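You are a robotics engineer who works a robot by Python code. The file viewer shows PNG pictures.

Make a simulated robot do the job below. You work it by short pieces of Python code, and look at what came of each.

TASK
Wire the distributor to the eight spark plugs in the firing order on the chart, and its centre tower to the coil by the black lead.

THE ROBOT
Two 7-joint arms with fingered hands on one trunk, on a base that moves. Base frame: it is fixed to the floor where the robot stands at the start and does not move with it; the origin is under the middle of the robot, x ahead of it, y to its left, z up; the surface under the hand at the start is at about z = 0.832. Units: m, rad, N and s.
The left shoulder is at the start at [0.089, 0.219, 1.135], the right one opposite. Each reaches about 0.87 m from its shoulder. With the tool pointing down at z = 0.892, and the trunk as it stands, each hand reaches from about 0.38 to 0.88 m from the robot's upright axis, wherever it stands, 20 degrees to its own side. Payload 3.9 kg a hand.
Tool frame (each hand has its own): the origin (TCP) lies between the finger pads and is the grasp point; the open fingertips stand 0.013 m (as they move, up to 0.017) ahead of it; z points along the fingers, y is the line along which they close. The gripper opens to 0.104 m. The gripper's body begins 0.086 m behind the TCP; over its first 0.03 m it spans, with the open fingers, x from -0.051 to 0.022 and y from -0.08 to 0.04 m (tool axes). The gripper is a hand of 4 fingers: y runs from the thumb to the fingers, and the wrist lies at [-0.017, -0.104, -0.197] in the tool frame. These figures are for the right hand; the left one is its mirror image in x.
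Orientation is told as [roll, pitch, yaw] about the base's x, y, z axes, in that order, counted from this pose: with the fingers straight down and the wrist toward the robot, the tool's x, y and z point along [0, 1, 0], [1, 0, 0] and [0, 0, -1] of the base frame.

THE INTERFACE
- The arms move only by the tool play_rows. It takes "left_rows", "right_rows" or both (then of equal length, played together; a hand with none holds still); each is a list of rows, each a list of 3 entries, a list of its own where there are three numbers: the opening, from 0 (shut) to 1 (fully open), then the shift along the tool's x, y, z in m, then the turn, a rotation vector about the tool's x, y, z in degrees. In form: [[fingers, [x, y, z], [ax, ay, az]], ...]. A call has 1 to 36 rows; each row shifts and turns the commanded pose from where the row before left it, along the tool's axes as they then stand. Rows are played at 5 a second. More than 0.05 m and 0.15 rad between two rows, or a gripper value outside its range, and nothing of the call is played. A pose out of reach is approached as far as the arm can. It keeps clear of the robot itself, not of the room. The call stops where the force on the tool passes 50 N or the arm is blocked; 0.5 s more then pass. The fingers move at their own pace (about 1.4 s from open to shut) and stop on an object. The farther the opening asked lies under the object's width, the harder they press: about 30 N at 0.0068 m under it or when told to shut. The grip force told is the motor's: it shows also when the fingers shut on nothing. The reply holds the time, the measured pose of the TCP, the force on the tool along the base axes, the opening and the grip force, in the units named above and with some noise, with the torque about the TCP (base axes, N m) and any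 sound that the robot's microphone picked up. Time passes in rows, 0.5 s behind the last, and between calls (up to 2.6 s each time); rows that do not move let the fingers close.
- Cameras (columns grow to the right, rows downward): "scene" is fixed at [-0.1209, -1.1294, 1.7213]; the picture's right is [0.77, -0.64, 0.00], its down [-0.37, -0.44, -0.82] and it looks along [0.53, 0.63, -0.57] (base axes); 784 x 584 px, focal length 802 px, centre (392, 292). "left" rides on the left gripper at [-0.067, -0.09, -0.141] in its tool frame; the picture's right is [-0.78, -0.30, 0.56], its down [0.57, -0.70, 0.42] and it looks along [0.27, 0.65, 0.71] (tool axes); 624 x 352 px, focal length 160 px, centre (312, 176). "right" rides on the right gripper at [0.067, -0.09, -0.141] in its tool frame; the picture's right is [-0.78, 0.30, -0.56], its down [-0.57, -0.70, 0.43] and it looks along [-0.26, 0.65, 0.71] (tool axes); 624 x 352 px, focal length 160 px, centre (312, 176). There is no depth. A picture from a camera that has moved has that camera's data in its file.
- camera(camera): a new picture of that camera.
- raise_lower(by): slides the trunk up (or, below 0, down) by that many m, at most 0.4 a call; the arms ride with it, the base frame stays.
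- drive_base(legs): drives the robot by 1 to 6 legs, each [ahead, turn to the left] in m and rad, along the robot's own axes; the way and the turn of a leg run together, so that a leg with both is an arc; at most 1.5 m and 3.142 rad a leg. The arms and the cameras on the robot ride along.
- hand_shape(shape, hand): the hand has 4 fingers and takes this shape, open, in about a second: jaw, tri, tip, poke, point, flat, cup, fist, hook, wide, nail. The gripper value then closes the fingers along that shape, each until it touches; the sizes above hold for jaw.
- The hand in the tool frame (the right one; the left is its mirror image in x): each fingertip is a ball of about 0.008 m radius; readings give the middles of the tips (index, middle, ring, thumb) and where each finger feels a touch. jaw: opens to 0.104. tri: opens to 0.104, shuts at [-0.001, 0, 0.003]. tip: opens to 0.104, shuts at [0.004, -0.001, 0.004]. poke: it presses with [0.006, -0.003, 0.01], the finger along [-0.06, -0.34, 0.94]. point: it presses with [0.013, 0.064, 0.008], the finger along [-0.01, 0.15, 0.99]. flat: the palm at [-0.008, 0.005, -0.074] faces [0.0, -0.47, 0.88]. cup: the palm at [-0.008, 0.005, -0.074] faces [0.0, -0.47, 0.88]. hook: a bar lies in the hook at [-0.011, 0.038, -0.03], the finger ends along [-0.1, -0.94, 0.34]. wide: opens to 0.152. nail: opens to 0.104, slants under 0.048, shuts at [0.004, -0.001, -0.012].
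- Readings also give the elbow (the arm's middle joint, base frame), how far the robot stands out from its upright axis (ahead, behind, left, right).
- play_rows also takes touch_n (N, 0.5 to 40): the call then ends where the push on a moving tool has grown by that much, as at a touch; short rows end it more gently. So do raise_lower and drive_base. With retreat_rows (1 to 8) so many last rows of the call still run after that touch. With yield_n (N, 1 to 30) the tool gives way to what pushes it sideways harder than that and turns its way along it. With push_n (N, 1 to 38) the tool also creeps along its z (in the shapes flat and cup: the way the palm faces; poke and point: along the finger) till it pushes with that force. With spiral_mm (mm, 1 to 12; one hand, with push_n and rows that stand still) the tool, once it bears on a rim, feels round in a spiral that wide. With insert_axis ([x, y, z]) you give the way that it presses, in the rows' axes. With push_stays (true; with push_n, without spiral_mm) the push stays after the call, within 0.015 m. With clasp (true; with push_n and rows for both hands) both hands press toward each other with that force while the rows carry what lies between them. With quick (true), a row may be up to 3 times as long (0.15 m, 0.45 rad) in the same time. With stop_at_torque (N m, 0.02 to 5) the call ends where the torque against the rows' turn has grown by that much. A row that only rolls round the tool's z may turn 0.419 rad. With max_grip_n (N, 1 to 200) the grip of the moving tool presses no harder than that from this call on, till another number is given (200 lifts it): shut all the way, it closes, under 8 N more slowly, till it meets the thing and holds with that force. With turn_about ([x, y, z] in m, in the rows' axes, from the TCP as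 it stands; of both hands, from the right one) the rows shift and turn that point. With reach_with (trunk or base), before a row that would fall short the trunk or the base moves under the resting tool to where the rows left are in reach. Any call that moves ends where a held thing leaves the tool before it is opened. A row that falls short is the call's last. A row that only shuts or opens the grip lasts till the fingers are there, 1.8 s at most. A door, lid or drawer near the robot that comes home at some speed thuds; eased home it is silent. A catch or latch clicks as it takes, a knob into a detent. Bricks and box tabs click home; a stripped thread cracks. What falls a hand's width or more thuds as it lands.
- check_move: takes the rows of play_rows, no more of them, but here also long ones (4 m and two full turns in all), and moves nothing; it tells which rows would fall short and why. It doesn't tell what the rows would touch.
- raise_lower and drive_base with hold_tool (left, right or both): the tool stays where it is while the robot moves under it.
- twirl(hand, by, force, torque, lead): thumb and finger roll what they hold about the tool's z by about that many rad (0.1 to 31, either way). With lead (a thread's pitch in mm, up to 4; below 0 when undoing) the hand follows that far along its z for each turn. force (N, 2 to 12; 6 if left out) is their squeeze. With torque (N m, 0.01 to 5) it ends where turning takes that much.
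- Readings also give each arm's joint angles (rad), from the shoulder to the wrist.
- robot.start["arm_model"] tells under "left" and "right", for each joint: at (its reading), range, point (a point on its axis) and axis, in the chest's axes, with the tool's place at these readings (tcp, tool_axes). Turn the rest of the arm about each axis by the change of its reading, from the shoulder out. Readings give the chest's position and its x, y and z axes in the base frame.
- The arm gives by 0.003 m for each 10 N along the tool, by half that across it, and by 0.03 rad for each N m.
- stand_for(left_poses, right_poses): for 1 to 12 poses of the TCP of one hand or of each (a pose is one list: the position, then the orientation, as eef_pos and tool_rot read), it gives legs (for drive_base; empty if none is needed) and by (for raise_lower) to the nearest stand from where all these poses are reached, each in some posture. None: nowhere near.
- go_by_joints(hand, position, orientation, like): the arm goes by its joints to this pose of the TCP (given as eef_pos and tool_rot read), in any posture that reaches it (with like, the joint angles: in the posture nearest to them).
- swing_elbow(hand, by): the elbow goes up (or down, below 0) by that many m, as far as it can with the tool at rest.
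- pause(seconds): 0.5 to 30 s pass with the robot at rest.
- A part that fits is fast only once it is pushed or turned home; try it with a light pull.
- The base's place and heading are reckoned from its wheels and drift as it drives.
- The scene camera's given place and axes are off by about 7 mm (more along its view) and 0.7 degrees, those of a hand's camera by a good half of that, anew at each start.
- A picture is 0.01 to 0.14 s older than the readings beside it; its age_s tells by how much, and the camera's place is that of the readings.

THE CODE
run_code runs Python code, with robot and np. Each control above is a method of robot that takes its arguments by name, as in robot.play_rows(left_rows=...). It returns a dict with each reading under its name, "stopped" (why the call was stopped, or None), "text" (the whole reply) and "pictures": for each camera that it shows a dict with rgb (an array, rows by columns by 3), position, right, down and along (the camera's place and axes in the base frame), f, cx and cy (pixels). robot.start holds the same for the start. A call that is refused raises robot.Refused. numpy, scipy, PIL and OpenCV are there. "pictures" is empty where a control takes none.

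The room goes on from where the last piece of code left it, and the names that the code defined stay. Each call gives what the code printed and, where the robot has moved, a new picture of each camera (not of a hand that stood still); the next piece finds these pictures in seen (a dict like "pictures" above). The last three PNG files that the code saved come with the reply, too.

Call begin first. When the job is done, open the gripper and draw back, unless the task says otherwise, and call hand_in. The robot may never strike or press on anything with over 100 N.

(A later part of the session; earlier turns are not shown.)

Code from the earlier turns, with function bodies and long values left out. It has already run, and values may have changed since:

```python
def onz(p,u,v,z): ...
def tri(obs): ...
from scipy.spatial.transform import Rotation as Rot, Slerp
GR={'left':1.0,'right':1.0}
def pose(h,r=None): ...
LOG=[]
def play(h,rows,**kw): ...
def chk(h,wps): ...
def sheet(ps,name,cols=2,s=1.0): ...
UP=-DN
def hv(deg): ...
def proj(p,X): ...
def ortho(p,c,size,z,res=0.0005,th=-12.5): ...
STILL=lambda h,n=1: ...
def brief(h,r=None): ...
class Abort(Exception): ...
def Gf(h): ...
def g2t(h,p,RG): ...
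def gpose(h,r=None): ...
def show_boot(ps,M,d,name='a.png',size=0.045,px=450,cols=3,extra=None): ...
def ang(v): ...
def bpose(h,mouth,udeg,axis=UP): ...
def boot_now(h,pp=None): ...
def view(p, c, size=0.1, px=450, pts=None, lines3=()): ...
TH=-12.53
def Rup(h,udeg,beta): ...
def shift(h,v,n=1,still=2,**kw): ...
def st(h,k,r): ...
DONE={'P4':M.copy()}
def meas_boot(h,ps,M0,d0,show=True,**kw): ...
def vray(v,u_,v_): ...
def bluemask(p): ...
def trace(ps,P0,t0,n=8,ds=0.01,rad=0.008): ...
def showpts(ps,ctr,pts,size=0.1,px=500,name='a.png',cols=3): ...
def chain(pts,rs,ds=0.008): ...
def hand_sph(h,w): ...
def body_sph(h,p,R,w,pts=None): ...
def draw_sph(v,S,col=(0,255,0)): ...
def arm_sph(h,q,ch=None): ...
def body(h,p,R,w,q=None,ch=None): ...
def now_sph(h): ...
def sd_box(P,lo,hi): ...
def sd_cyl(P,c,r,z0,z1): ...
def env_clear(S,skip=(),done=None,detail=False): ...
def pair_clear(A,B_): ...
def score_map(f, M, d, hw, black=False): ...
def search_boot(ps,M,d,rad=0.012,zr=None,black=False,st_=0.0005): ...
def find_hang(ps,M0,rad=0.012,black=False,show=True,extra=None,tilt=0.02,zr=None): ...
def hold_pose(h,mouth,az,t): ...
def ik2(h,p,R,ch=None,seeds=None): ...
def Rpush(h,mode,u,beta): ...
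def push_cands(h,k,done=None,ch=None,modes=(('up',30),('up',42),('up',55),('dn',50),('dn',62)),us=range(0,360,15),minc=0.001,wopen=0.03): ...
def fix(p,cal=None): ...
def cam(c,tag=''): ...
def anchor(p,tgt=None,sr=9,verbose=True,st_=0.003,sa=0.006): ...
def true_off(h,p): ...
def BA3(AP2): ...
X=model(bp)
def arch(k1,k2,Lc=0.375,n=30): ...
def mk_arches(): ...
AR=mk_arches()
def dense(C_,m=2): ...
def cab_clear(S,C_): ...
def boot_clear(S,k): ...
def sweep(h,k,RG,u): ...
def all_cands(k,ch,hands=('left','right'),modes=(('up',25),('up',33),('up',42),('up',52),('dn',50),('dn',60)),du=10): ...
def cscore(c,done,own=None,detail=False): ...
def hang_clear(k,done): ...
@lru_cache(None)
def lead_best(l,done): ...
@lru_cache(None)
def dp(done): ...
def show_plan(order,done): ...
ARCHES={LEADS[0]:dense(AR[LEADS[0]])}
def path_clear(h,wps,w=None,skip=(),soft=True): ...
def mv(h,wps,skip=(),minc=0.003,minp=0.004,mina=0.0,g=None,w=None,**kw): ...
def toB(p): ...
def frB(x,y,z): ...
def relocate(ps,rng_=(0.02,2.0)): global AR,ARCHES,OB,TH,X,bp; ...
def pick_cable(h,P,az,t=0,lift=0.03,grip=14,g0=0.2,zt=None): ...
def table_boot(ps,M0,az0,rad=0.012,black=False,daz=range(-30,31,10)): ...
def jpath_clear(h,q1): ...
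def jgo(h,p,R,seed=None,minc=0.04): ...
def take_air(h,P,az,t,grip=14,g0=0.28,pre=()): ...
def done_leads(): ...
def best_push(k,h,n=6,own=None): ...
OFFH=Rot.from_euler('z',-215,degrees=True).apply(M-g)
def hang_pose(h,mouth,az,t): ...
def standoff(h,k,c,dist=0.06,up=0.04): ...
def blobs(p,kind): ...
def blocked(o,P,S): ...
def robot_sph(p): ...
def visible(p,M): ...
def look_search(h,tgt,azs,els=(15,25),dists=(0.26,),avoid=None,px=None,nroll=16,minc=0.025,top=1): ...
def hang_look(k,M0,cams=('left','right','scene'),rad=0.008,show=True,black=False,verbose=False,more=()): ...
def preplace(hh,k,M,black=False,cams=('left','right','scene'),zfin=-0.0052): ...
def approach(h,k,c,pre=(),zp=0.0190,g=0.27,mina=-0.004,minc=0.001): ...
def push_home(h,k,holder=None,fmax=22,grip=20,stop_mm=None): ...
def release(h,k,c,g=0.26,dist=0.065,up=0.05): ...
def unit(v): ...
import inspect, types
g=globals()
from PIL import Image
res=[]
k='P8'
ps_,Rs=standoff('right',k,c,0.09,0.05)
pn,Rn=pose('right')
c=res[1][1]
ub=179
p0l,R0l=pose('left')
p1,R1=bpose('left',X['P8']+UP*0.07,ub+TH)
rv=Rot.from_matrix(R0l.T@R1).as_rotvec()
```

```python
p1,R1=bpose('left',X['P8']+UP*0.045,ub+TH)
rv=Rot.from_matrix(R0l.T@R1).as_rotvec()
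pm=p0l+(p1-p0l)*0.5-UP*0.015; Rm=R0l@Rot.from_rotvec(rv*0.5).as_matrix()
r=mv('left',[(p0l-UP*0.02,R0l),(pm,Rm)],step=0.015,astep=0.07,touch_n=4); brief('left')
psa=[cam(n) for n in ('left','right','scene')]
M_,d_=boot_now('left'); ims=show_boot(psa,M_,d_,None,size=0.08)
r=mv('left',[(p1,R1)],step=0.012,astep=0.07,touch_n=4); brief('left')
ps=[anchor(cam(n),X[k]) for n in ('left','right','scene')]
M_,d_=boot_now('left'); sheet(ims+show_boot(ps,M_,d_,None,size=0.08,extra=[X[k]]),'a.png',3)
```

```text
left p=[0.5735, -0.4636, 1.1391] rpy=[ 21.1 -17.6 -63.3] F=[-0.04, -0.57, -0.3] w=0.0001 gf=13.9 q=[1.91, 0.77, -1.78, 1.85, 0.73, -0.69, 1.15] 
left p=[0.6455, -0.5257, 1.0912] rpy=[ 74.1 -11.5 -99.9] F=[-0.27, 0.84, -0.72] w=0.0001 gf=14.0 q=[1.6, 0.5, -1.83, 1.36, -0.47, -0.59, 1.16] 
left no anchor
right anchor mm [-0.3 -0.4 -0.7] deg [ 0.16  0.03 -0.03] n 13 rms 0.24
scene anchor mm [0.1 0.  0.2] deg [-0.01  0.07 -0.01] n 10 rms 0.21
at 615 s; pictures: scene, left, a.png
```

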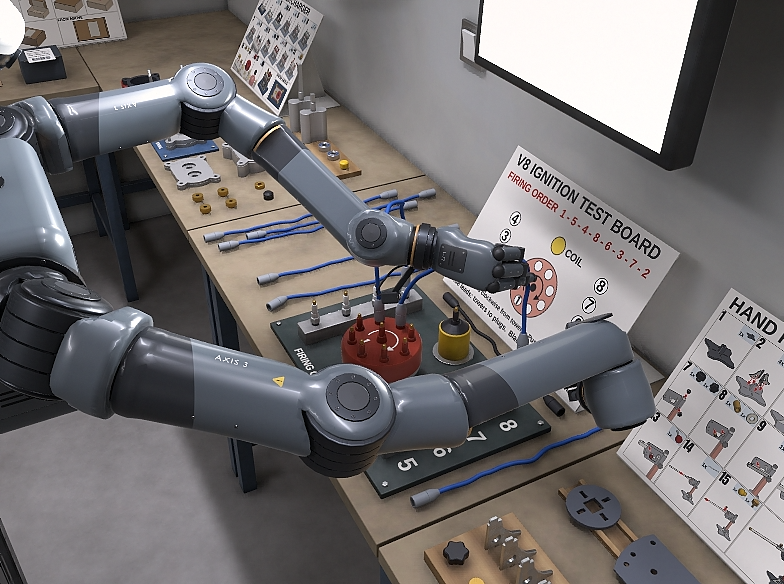

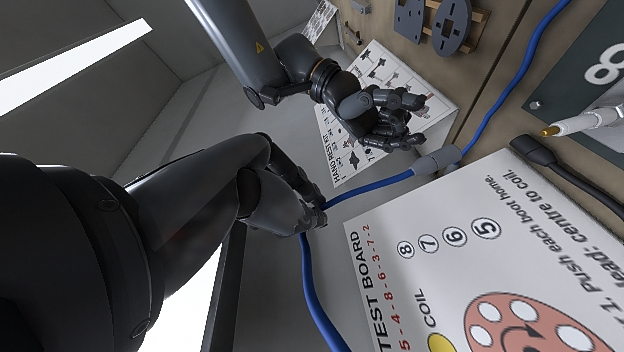

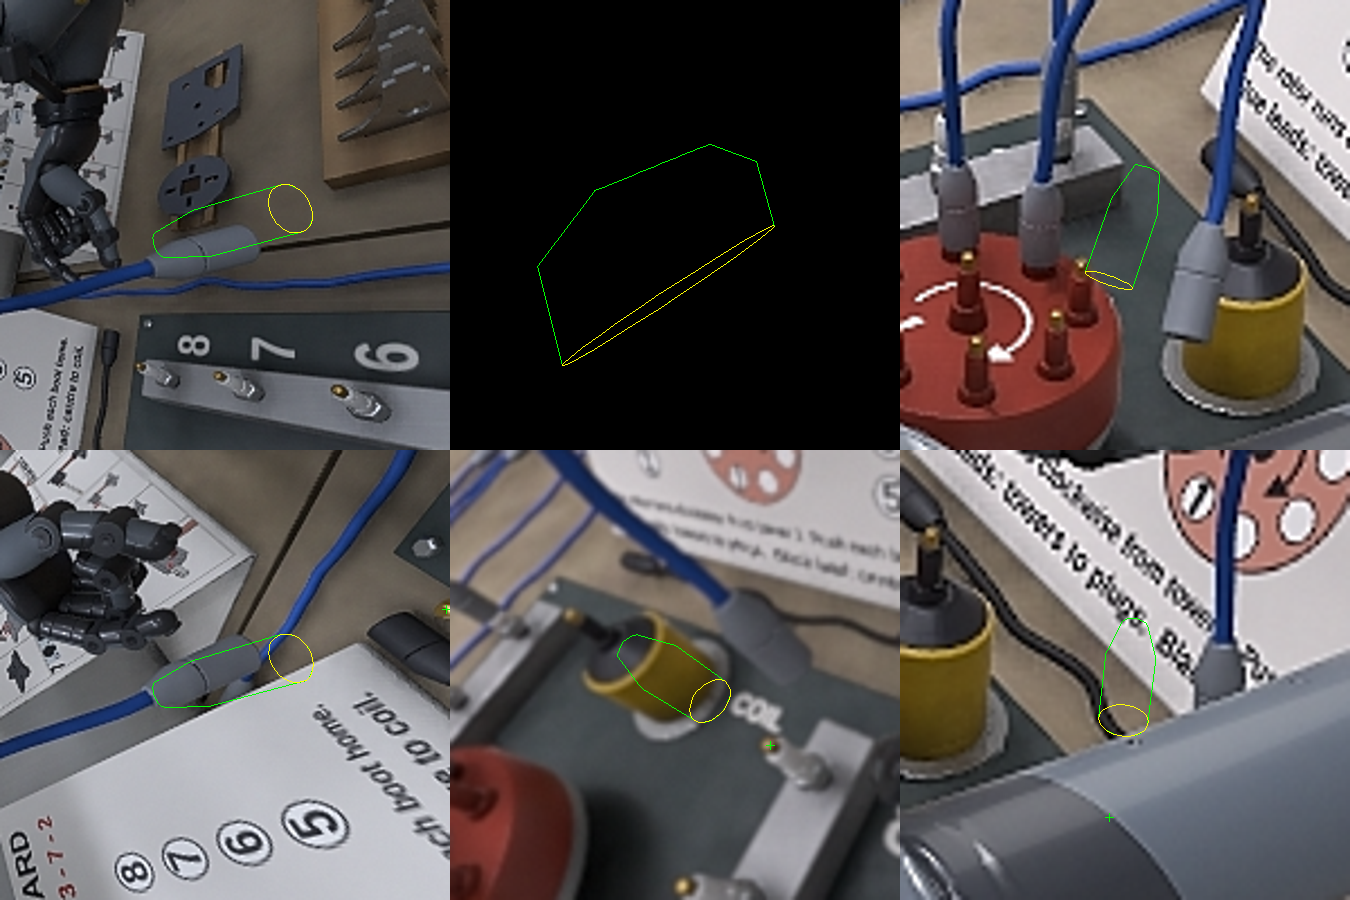

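```python
def crop2full(p,M,d,u,v,size=0.08,px=450):
    f=fix(p); c_=M+d*0.02; uv=proj(f,c_); hw=int(max(14,size*f['f']/((c_-f['position'])@f['along'])))
    return int(uv[0])-hw+u*2*hw/px,int(uv[1])-hw+v*2*hw/px
M_,d_=boot_now('left')
J=tri([(fix(ps[0]),*crop2full(ps[0],M_,d_,150,697-450)),(fix(ps[1]),*crop2full(ps[1],M_,d_,728-450,600-450)),(fix(ps[2]),*crop2full(ps[2],M_,d_,1222-900,645-450))])
Mm=tri([(fix(ps[0]),*crop2full(ps[0],M_,d_,250,657-450)),(fix(ps[1]),*crop2full(ps[1],M_,d_,793-450,660-450))])
print(J,Mm)
```

```text
[ 0.6464 -0.5373  0.9844] [ 0.6443 -0.5411  0.9428]
at 615 s; pictures: none, as the robot has not moved
```

```python
d0=unit(J-Mm); M,d=meas_boot('left',ps[:2],J-d0*0.042,d0,show=False,rgs=(2.5,2,1.5,1.5))
show_boot(ps,M,d,extra=[X[k]],size=0.06)
print('rel',toB(M)-toB(X[k]),'tilt',np.degrees(np.arccos(d[2])), 'pinch',toB(gpose('left')[0]),toB(M))
```

```text
mouth [ 0.6414 -0.543   0.9442] axis [0.1034 0.1382 0.985 ] in tool [-0.1423 -0.0118  0.0393] [ 0.9794  0.0449 -0.1969]
rel [ 0.0259 -0.0207  0.0376] tilt 9.938843174265111 pinch [ 0.7471 -0.3763  1.0863] [ 0.7446 -0.394   0.9442]
at 615 s; pictures: a.png
```

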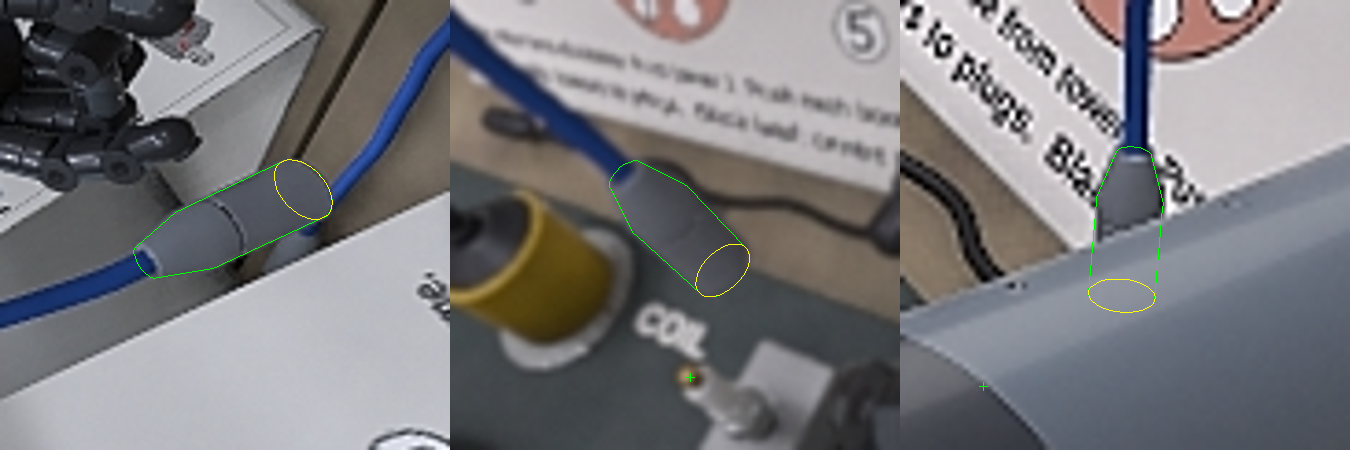

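```python
def rigid_step(hh,k,dz,ub,cams=('left','right'),frac=1.0,size=0.05):
    M_,d_=boot_now(hh); ax=unit(d_+(UP-d_)*frac)
    p1,R1=bpose(hh,X[k]+UP*dz,ub+TH,ax)
    mv(hh,[(p1,R1)],step=0.008,astep=0.05,touch_n=4,exact=True,mina=-0.002)
    ps=[anchor(cam(n),X[k],verbose=False) for n in ('left','right','scene')]; use=[p for p in ps if p['cam'] in cams]
    M_,d_=boot_now(hh); M,s1,s2=search_boot(use,M_,d_,0.015,None,False,0.001); print(s1,s2)
    M,d=meas_boot(hh,use,M,d_,show=False,rgs=(2,1.5,1.5)); show_boot(ps,M,d,extra=[X[k]],size=size)
    print('rel mm',((M-X[k])*1000).round(1),'tilt',np.degrees(np.arccos(d[2])).round(1)); return M,d,ps
p1,R1=bpose('left',X[k]+UP*0.022,183+TH); print(path_clear('left',[(p1,R1)]),path_clear('left',[(p1-UP*0.04,R1)]))
M,d,ps=rigid_step('left',k,0.022,183)
```

```text
(0.0815, 'T7', 0.0993, 0.67, 0.0683, 'T3') (0.047, 'T7', 0.0774, 0.71, 0.0553, 'T3')
[1.16, 0.9] [1.17, 0.91]
mouth [ 0.6185 -0.5212  0.9287] axis [0.0276 0.0357 0.999 ] in tool [-0.1428 -0.008   0.0385] [ 0.9836  0.0113 -0.1802]
rel mm [-2.1 -3.9 22.2] tilt 2.6
at 618 s; pictures: scene, left, a.png
```

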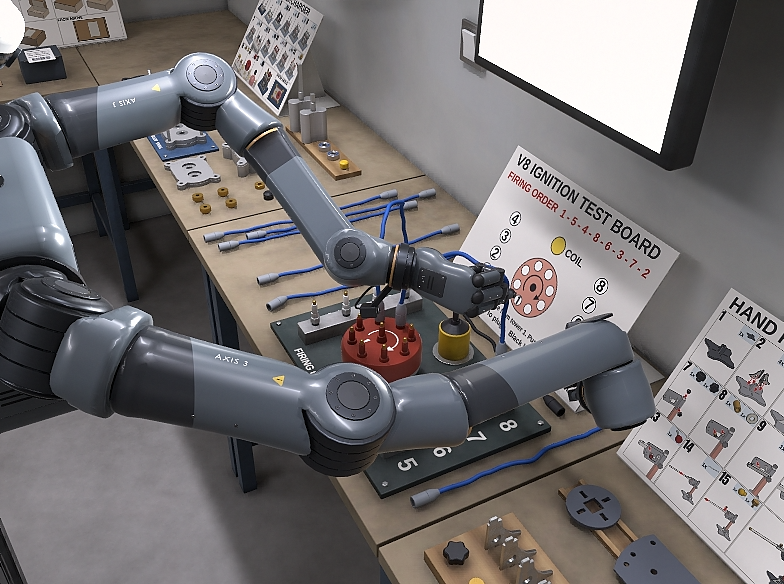

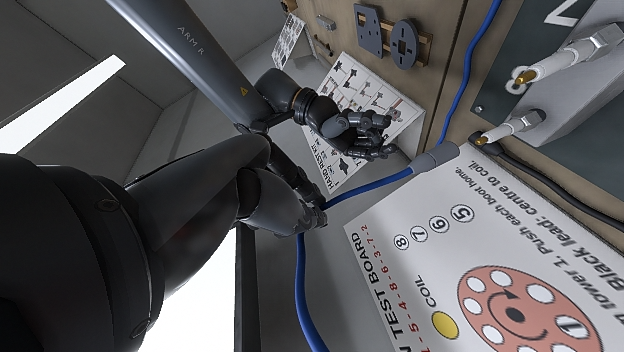

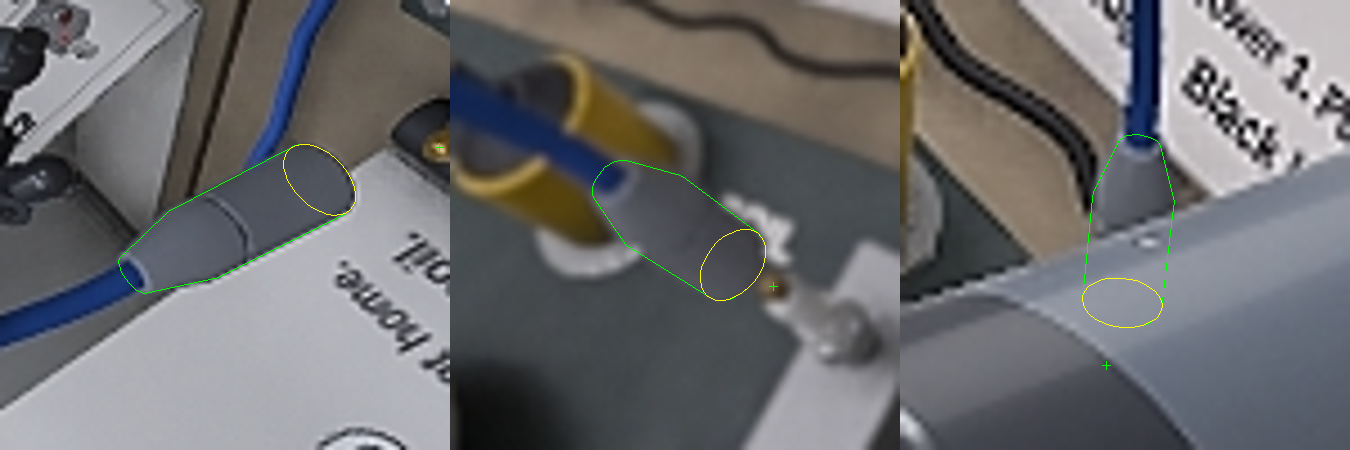

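```python
src=inspect.getsource(anchor).replace('if m.sum()<3:','if m.sum()<minn:').replace('sa=0.006):','sa=0.006,minn=2):')
exec(src,globals())
M,d,ps=rigid_step('left',k,0.0095,183,size=0.04)
print([('corr' in p, p.get('dx')) for p in ps])
```

```text
[1.23, 0.84] [1.24, 0.84]
mouth [ 0.6198 -0.5176  0.9188] axis [0.0118 0.0076 0.9999] in tool [-0.1426 -0.0075  0.0376] [ 0.985   0.0016 -0.1725]
rel mm [-0.8 -0.3 12.2] tilt 0.8
[(True, array([ 0.0009, -0.0009,  0.0006, -0.0004,  0.    ,  0.0002])), (True, array([ 0.0002, -0.0009, -0.001 ,  0.0039, -0.0001,  0.0004])), (True, array([ 0.0002,  0.    ,  0.0002,  0.0009, -0.0008, -0.0004]))]
at 621 s; pictures: scene, left, a.png
```

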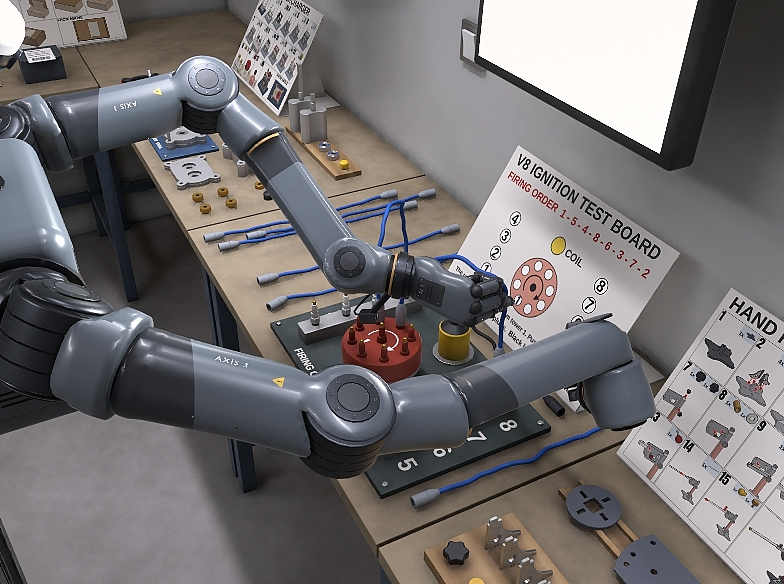

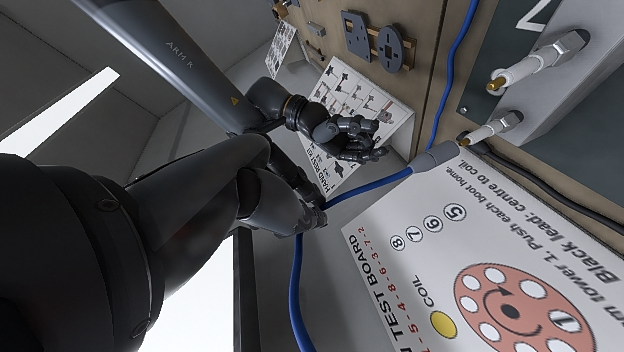

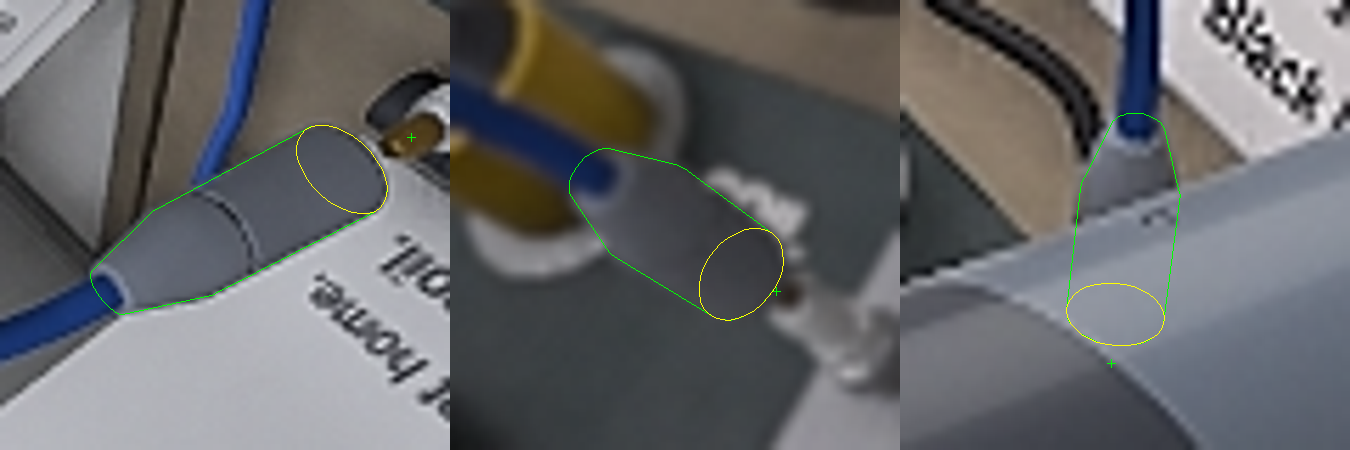

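```python
dv=X[k]+UP*(-0.005)-M; dv[:2]*=0.7
r=shift('left',dv,9,4,touch_n=3); brief('left')
M,ps=hang_look(k,X[k]-UP*0.005,cams=('left','right'),rad=0.005)
```

```text
left p=[0.6075, -0.5189, 1.0465] rpy=[ 79.5  -0.6 -99.4] F=[0.19, -0.01, -0.21] w=0.0001 gf=13.7 q=[1.64, 0.44, -1.96, 1.47, -0.35, -0.77, 0.95] 
using ['left?', 'right'] hang [ 0.6204 -0.5163  0.9013] [0.0084 0.0135 0.9999] [1.18, 0.77] [1.18, 0.78]
  rel mm [-0.2  0.9 -5.3]
at 624 s; pictures: scene, left, a.png
```

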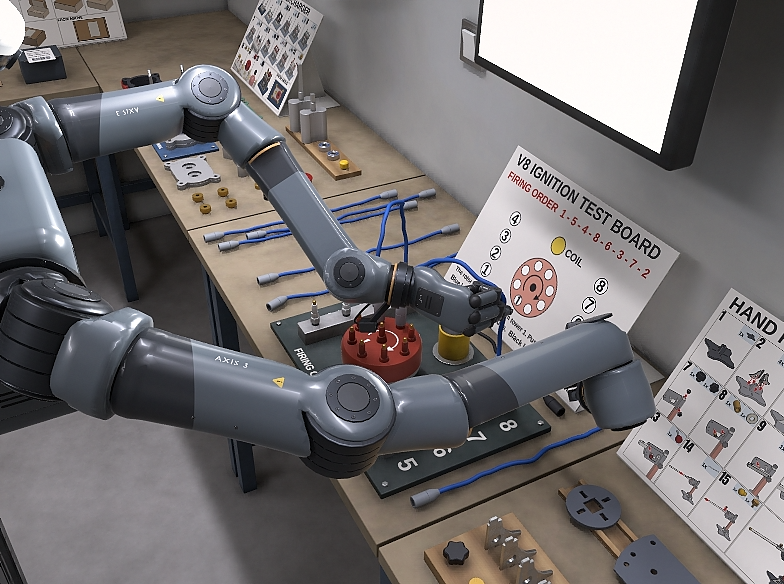

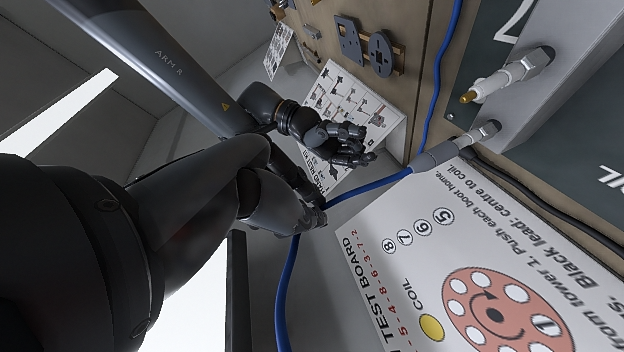

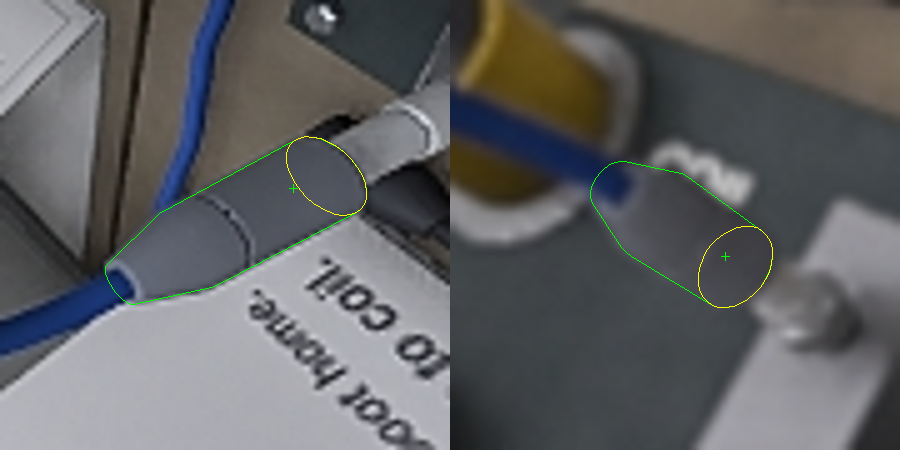

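```python
ps=approach('right',k,c)
```

```text
right anchor mm [-0.  -0.8  0.4] deg [-0.01 -0.01  0.07] n 2 rms 0.15
pinch rel [-0.6  0.7 20. ] [-0.6 -0.1 20.4] None
at 631 s; pictures: scene, right, a.png
```

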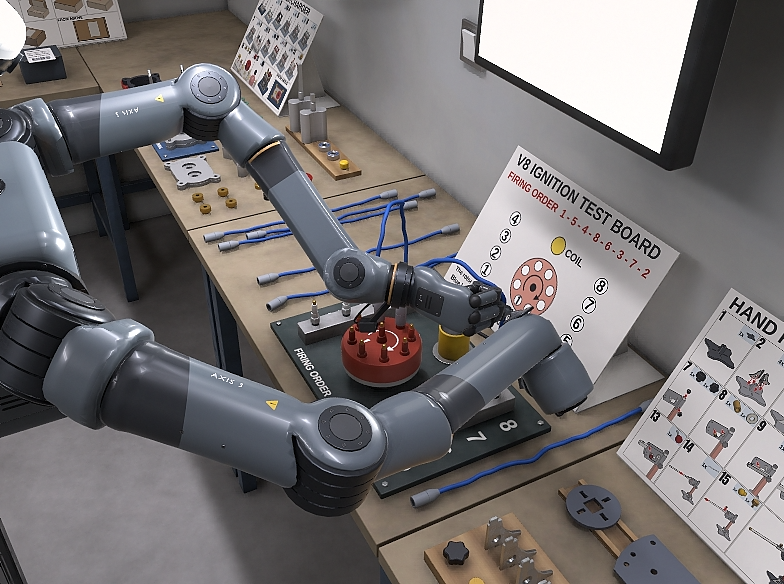

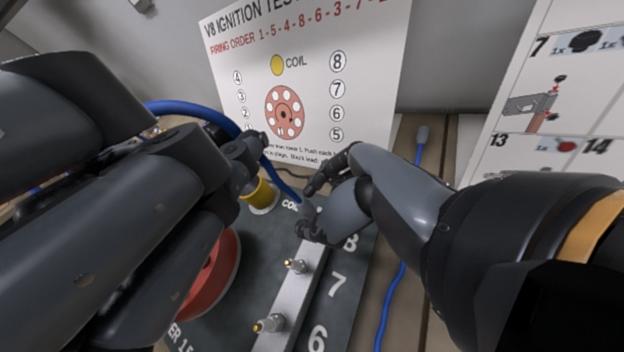

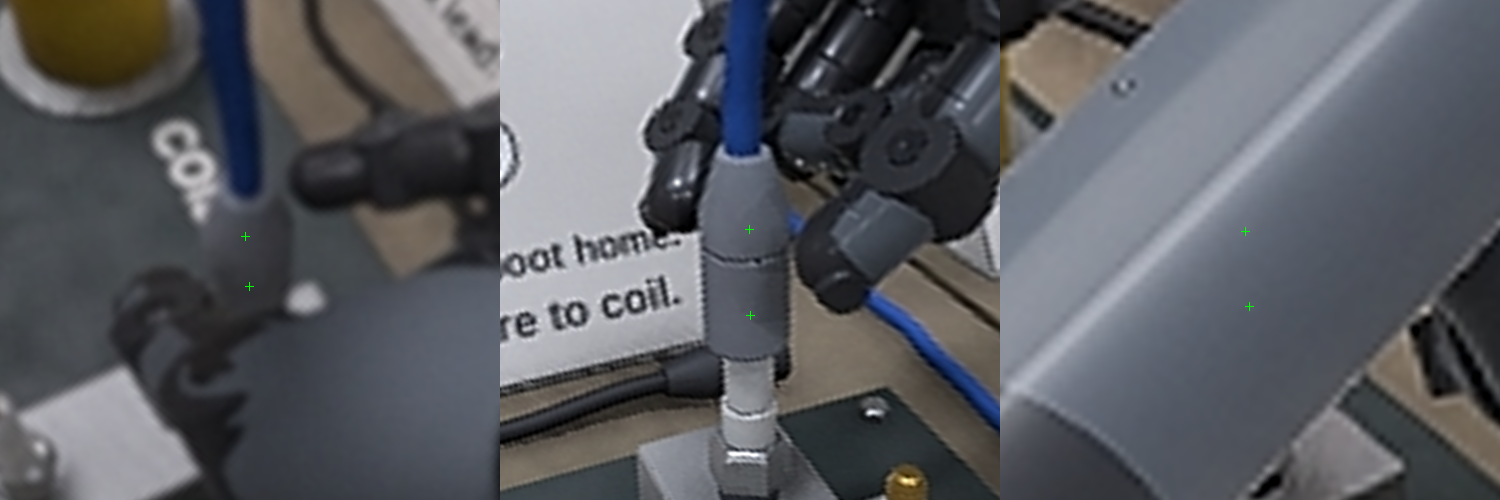

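```python
def push_home(h,k,holder=None,fmax=22,grip=20,stop_mm=None,follow=(0.006,0.005,0.003)):
    GR[h]=0.0
    r=play(h,STILL(h,4),max_grip_n=grip); print('closed',r[h+'_grip_width'],r.get(h+'_touch'),r.get(h+'_mean force'))
    if not 0.009<r[h+'_grip_width']<0.018: raise Abort('grip width')
    z0=gpose(h)[0][2]; snap=False; F=np.array(r.get(h+'_mean force',[0,0,0])); log=[]; after=0; fl=list(follow)
    for i in range(28):
        if holder and fl and i in (0,2,5): shift(holder,[0,0,-fl.pop(0)],2,0)
        dz=0.003 if i<3 and F[2]<7 else 0.0015
        lat=np.clip(F[:2]*0.0003*(np.abs(F[:2])>1.0),-0.0007,0.0007)
        r=shift(h,[lat[0],lat[1],-dz],2,3); F=np.array(r.get(h+'_mean force',r[h+'_force'])); tr=z0-gpose(h)[0][2]
        log.append(f"{tr*1000:.1f}mm/{F[2]:.0f}N{' '+str(r['heard']) if r.get('heard') else ''}{' '+r['stopped'] if r['stopped'] else ''}")
        if snap: after+=1
        if 'snap' in str(r.get('heard','')): snap=True
        if stop_mm and (tr*1000>stop_mm or F[2]>7): break
        if snap and after>=2 and (F[2]>17 or after>=6): break
        if r['stopped'] or F[2]>fmax or tr>0.024 or r[h+'_grip_width']<0.008: break
    print(', '.join(log)); print('F',F,'w',r[h+'_grip_width'],'touch',r.get(h+'_touch'))
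    for _ in range(3):
        if F[2]<2.5: break
        r=shift(h,[0,0,min(0.009,F[2]*0.00055)],3,3); F=np.array(r.get(h+'_mean force',r[h+'_force']))
    print('snap',snap,'unloaded',F)
    return snap
sn=push_home('right',k,'left')
ps=[cam(n) for n in ('right','left')]; showpts(ps,X[k]+UP*0.005,[X[k],X[k]-UP*0.019],0.05); brief('left')
```

```text
closed 0.0131 [[0.0068, 0.007, 0.0055], None, None, [0.0017, -0.0106, 0.0032]] [-0.2, 0.18, 0.17]
2.7mm/0N, 4.9mm/3N, 8.1mm/3N, 8.4mm/4N, 7.9mm/6N, 8.7mm/6N, 8.9mm/8N, 9.3mm/10N, 10.3mm/12N, 10.6mm/13N, 14.2mm/11N snap, 14.7mm/13N, 14.4mm/15N, 14.7mm/17N, 15.7mm/18N
F [-0.31 -0.3  18.32] w 0.0128 touch [[0.0066, 0.0072, 0.0045], None, None, [0.003, -0.0097, 0.0031]]
snap True unloaded [ 3.55 -0.03  1.49]
left p=[0.6099, -0.521, 1.032] rpy=[ 79.5  -0.6 -99.5] F=[-0.41, 0.19, -0.09] w=0.0001 gf=14.2 q=[1.63, 0.42, -1.98, 1.44, -0.37, -0.78, 0.97]
at 655 s; pictures: scene, right, left, a.png
```

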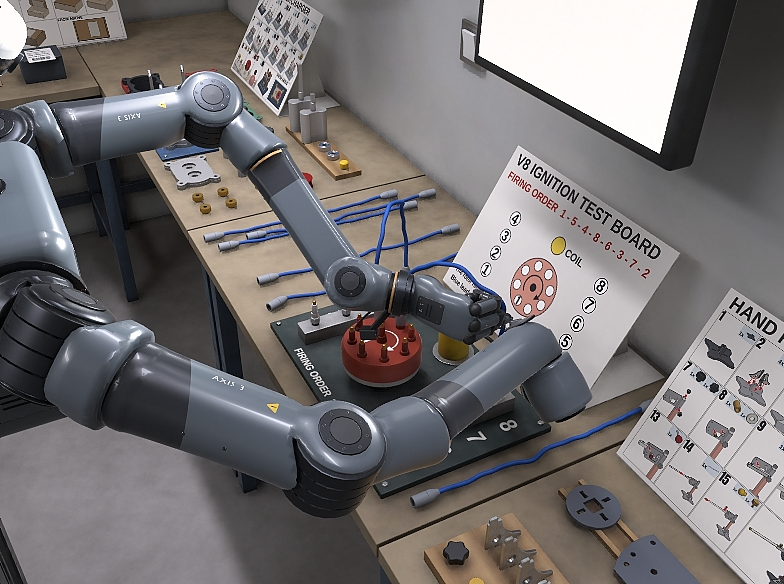

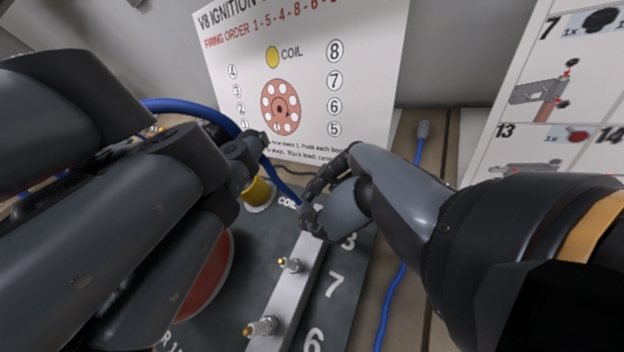

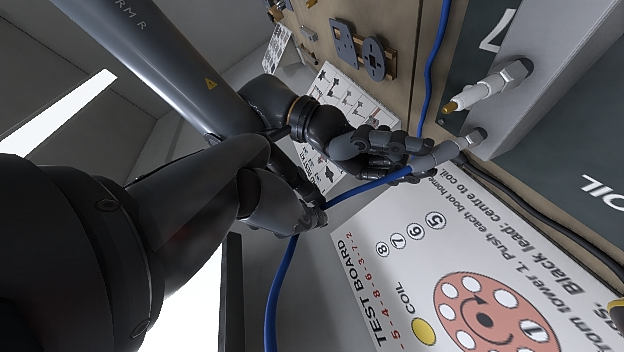

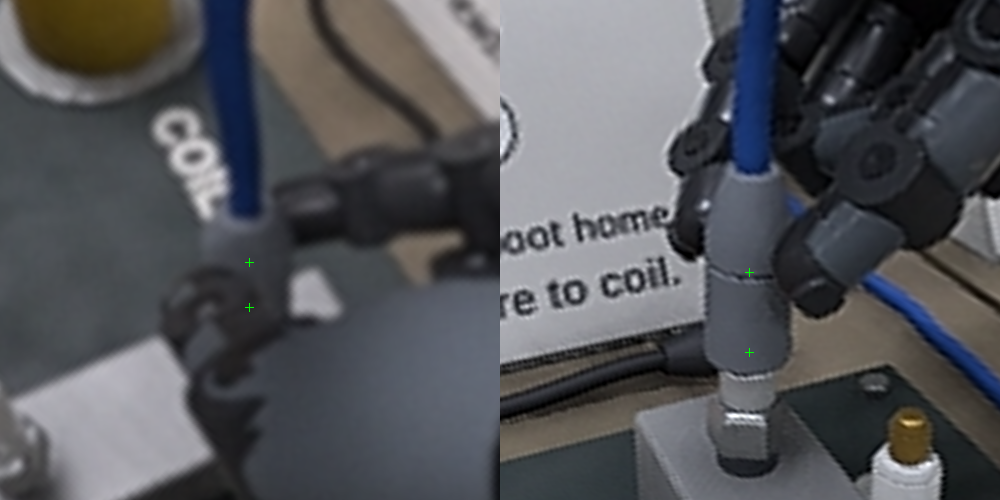

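```python
release('right',k,c,dist=0.075)
DONE[k]=None; M,ps=hang_look(k,X[k]-UP*0.019,cams=('left','right'),rad=0.005,show=False); DONE[k]=M; ims=show_boot(ps,M,UP,None,extra=[X[k]])
ARCHES_new=dense(AR[('T4','P8')])
print('left vs new arch',cab_clear(now_sph('left'),ARCHES_new),'right',cab_clear(now_sph('right'),ARCHES_new))
g_,RG=gpose('left'); z=RG[:,2]
for dv in (-z*0.04,-z*0.08+UP*0.03,-z*0.12+UP*0.08):
    p,R=g2t('left',g_+dv,RG); print(cab_clear(body('left',p,R,0.03),ARCHES_new),path_clear('left',[(p,R)],w=0.03))
sheet(ims,'a.png',2)
```

```text
using ['left?', 'right'] hang [ 0.6206 -0.5165  0.888 ] [-0.0351  0.0004  0.9994] [1.17, 0.69] [1.19, 0.69]
  rel mm [  0.    0.7 -18.6]
left vs new arch -0.0029196151236773314 right 0.06542272785246712
0.02365270152715971 (0.0575, 'T8', 0.0643, 0.61, 0.0868, 'T3')
0.05860124944419613 (0.0562, 'T7', 0.064, 0.62, 0.0826, 'T3')
0.10760740119295628 (0.0576, 'T7', 0.0652, 0.53, 0.0823, 'T3')
at 662 s; pictures: scene, right, a.png
```

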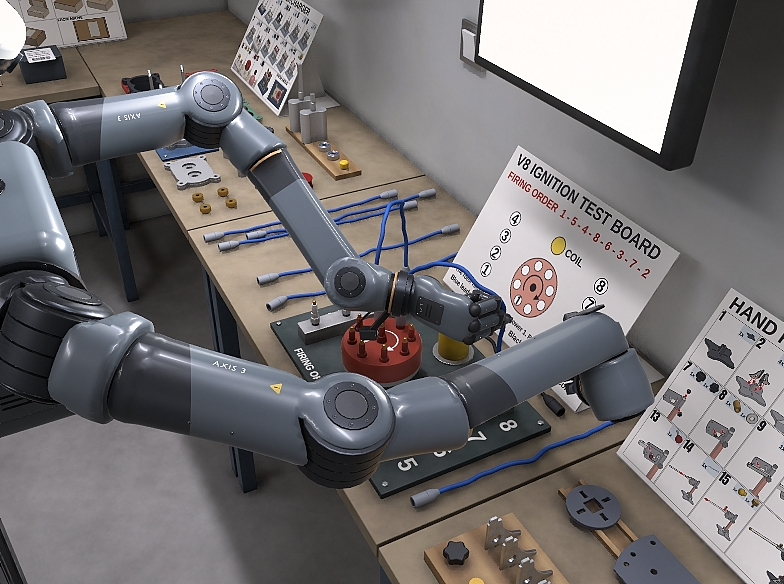

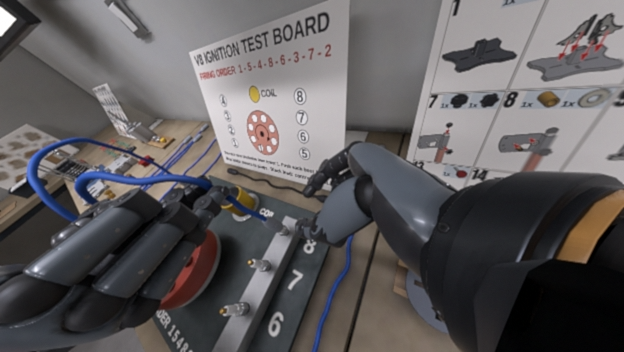

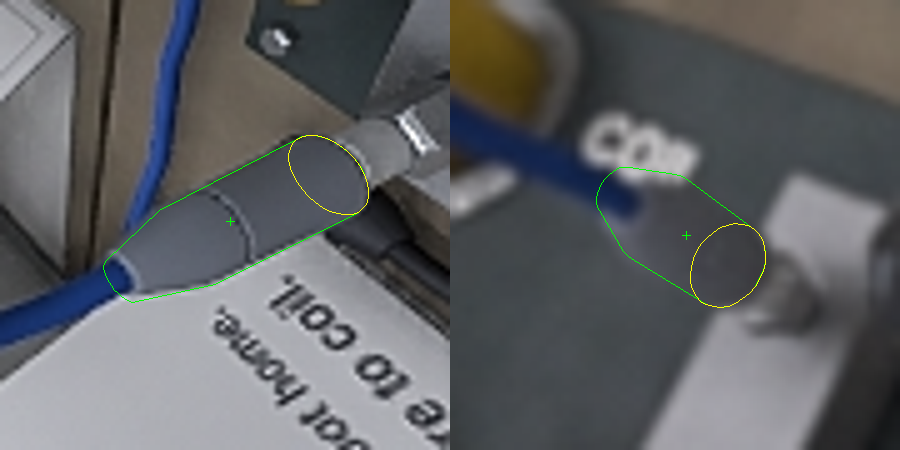

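```python
GR['left']=0.28; play('left',STILL('left',2))
g_,RG=gpose('left'); z=RG[:,2]
mv('left',[g2t('left',g_+dv,RG) for dv in (-z*0.04,-z*0.08+UP*0.04,-z*0.12+UP*0.12)],step=0.012,touch_n=5); brief('left')
ARCHES[('T4','P8')]=ARCHES_new
ps=[anchor(cam(n)) for n in ('scene','left','right')]
showpts(ps,X['K']+UP*0.08-hv(TH)*0.05,np.vstack([AR[('T4','P8')],AR[('T3','P4')]]),0.2)
```

```text
left p=[0.4912, -0.5013, 1.1736] rpy=[ 79.5  -0.6 -99.5] F=[0.52, -0.29, -0.09] w=0.0296 gf=0.0 q=[1.95, 0.63, -1.86, 2.03, 0.04, -1.03, 0.73] 
scene anchor mm [ 0.3  0.2 -0. ] deg [-0.11  0.12  0.01] n 10 rms 0.16
left anchor mm [ 0.1 -0.6  0.2] deg [-0.03  0.01  0.01] n 2 rms 0.03
right anchor mm [-0.4  0.4 -0.4] deg [ 0.19  0.01 -0.06] n 13 rms 0.31
at 671 s; pictures: scene, left, a.png
```

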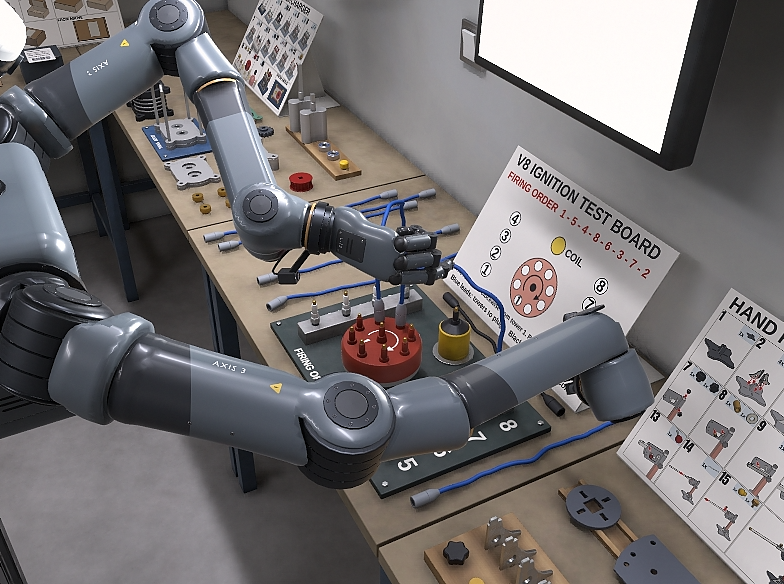

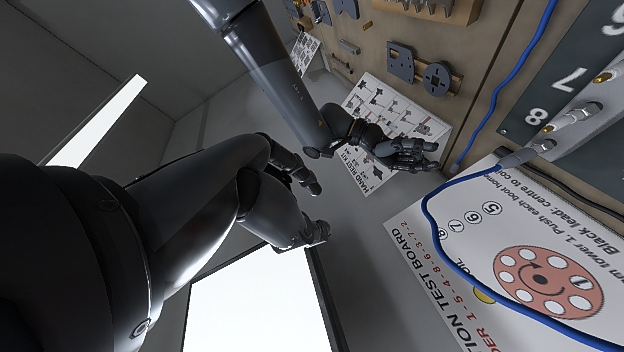

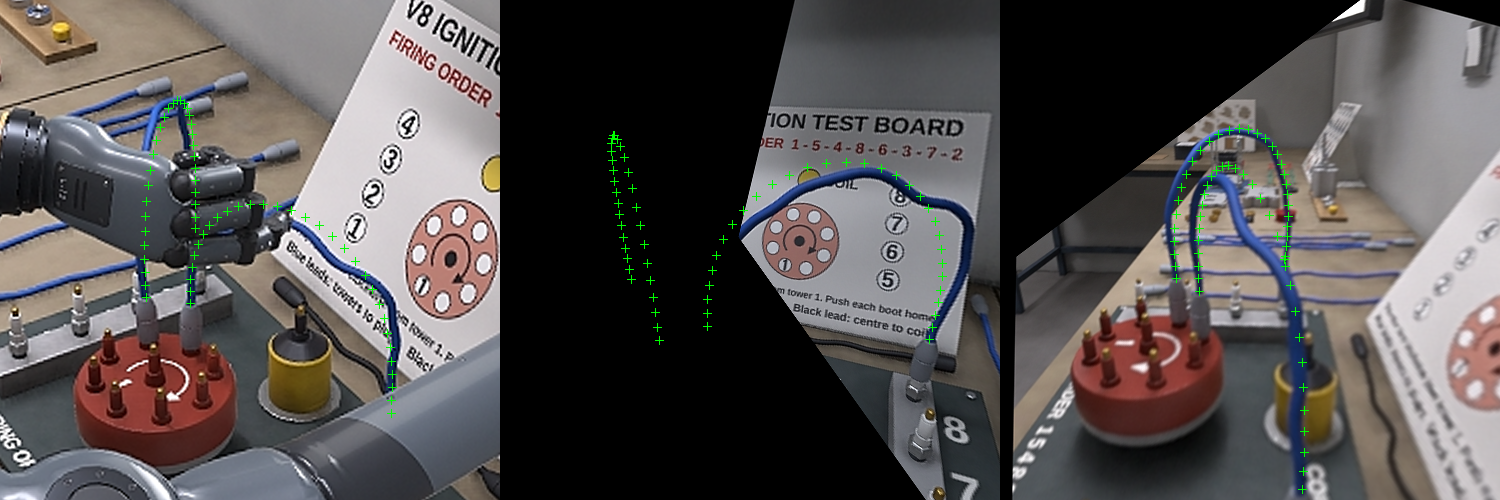

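```python
sc=ps[0]
a=onz(fix(sc),556,405,0.829); b=onz(fix(sc),452,299,0.829); print(toB(a),toB(b),OFFH)
ims=[view(p,a,0.06)['rgb'] for p in ps]+[view(p,b,0.06)['rgb'] for p in ps]
sheet(ims,'a.png',3)
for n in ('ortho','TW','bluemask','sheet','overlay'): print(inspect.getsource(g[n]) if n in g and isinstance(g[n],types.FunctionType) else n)
```

```text
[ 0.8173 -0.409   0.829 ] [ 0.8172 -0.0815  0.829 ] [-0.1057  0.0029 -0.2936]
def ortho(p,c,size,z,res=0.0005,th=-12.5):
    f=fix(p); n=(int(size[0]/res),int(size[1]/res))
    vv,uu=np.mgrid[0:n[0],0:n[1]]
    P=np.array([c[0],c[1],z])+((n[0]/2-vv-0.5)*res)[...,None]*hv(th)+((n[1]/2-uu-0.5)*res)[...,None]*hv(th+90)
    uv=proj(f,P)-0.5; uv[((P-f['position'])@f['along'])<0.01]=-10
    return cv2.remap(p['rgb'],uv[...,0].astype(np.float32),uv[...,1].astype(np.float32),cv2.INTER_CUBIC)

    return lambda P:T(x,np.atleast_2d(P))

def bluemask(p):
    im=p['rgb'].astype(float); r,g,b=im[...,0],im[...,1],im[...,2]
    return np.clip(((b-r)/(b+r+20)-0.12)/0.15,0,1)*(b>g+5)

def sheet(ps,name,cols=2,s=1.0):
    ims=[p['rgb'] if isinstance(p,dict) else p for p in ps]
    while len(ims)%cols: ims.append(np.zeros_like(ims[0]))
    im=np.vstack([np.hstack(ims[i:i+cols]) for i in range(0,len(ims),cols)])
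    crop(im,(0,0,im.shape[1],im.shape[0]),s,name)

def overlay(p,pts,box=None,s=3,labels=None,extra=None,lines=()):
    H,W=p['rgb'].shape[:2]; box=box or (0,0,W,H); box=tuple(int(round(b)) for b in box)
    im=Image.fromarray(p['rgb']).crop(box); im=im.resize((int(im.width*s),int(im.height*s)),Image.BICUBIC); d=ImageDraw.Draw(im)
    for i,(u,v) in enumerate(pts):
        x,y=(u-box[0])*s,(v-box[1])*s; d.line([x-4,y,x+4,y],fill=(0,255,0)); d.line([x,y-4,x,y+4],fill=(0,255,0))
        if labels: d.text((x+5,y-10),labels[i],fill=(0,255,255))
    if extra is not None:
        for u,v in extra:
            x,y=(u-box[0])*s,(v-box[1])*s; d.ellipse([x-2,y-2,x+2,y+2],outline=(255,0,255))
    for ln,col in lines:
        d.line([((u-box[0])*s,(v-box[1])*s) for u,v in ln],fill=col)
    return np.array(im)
at 671 s; pictures: a.png
```

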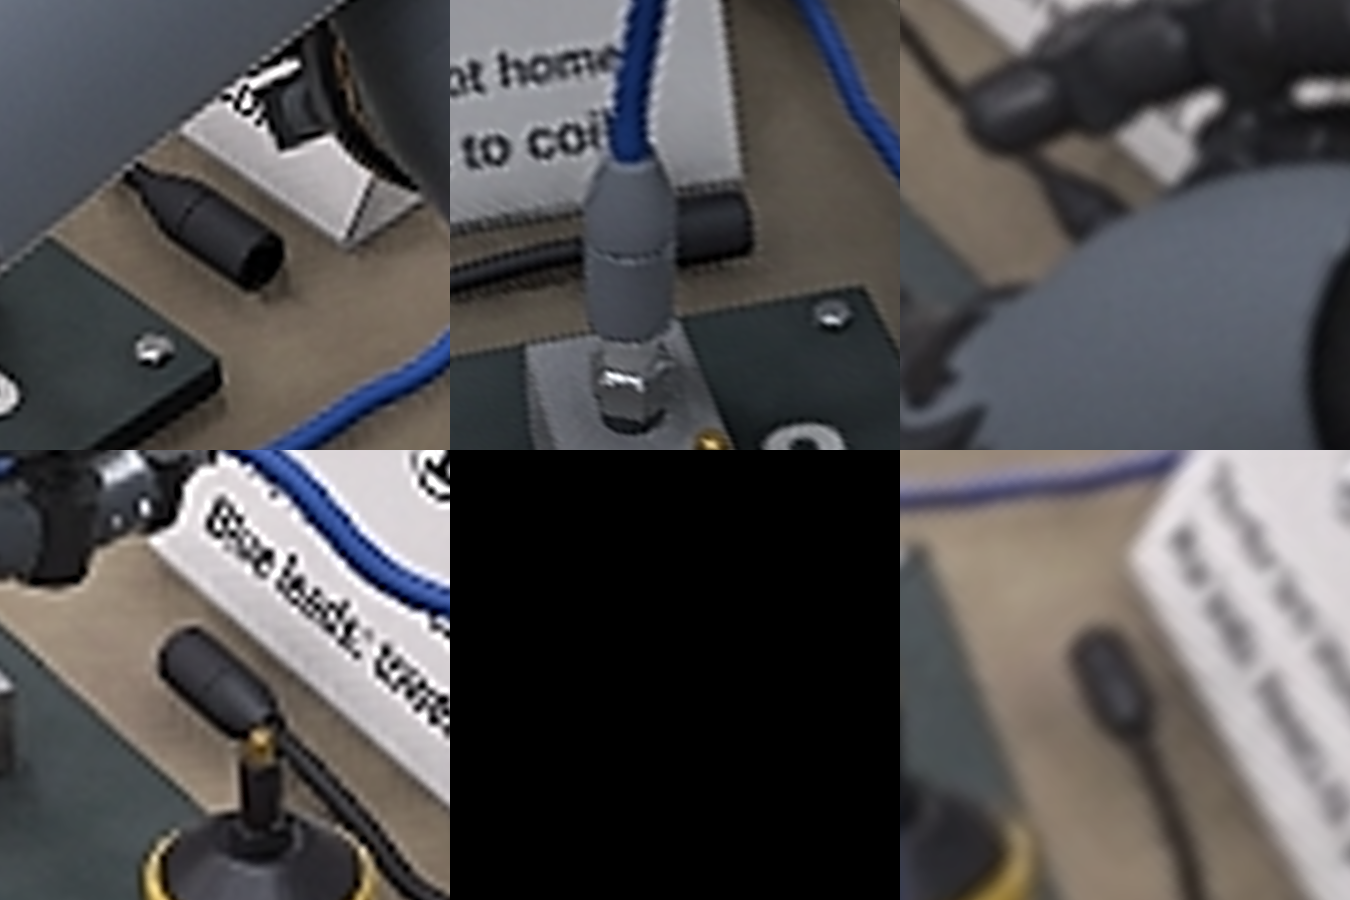

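```python
old=[p for p in LOG[-14:] if p['cam']=='left']; 
Mr,dr=table_boot([sc],frB(0.817,-0.425,0),270+TH,rad=0.01,black=True,daz=range(-20,21,10))
Ml,dl=table_boot([sc,ps[2]],frB(0.817,-0.062,0),90+TH,rad=0.01,black=True,daz=range(-20,21,10))
ims=show_boot([sc,ps[1]],Mr,dr,None)+show_boot([sc,ps[2]],Ml,dl,None); sheet(ims,'a.png',4)
o=ortho(sc,frB(0.82,-0.24,0),(0.16,0.5),0.822,0.0004,TH); Image.fromarray(o).save('b.png')
print(toB(Mr+dr*0.055),toB(Ml+dl*0.055))
```

```text
boot [ 0.8134 -0.4269  0.8295] -102.28182728641633 [1.26]
boot [ 0.8128 -0.0686  0.8295] 77.43192073234326 [1.13, 1.09]
[ 0.8133 -0.3719  0.8295] [ 0.8126 -0.1236  0.8295]
at 671 s; pictures: a.png, b.png
```

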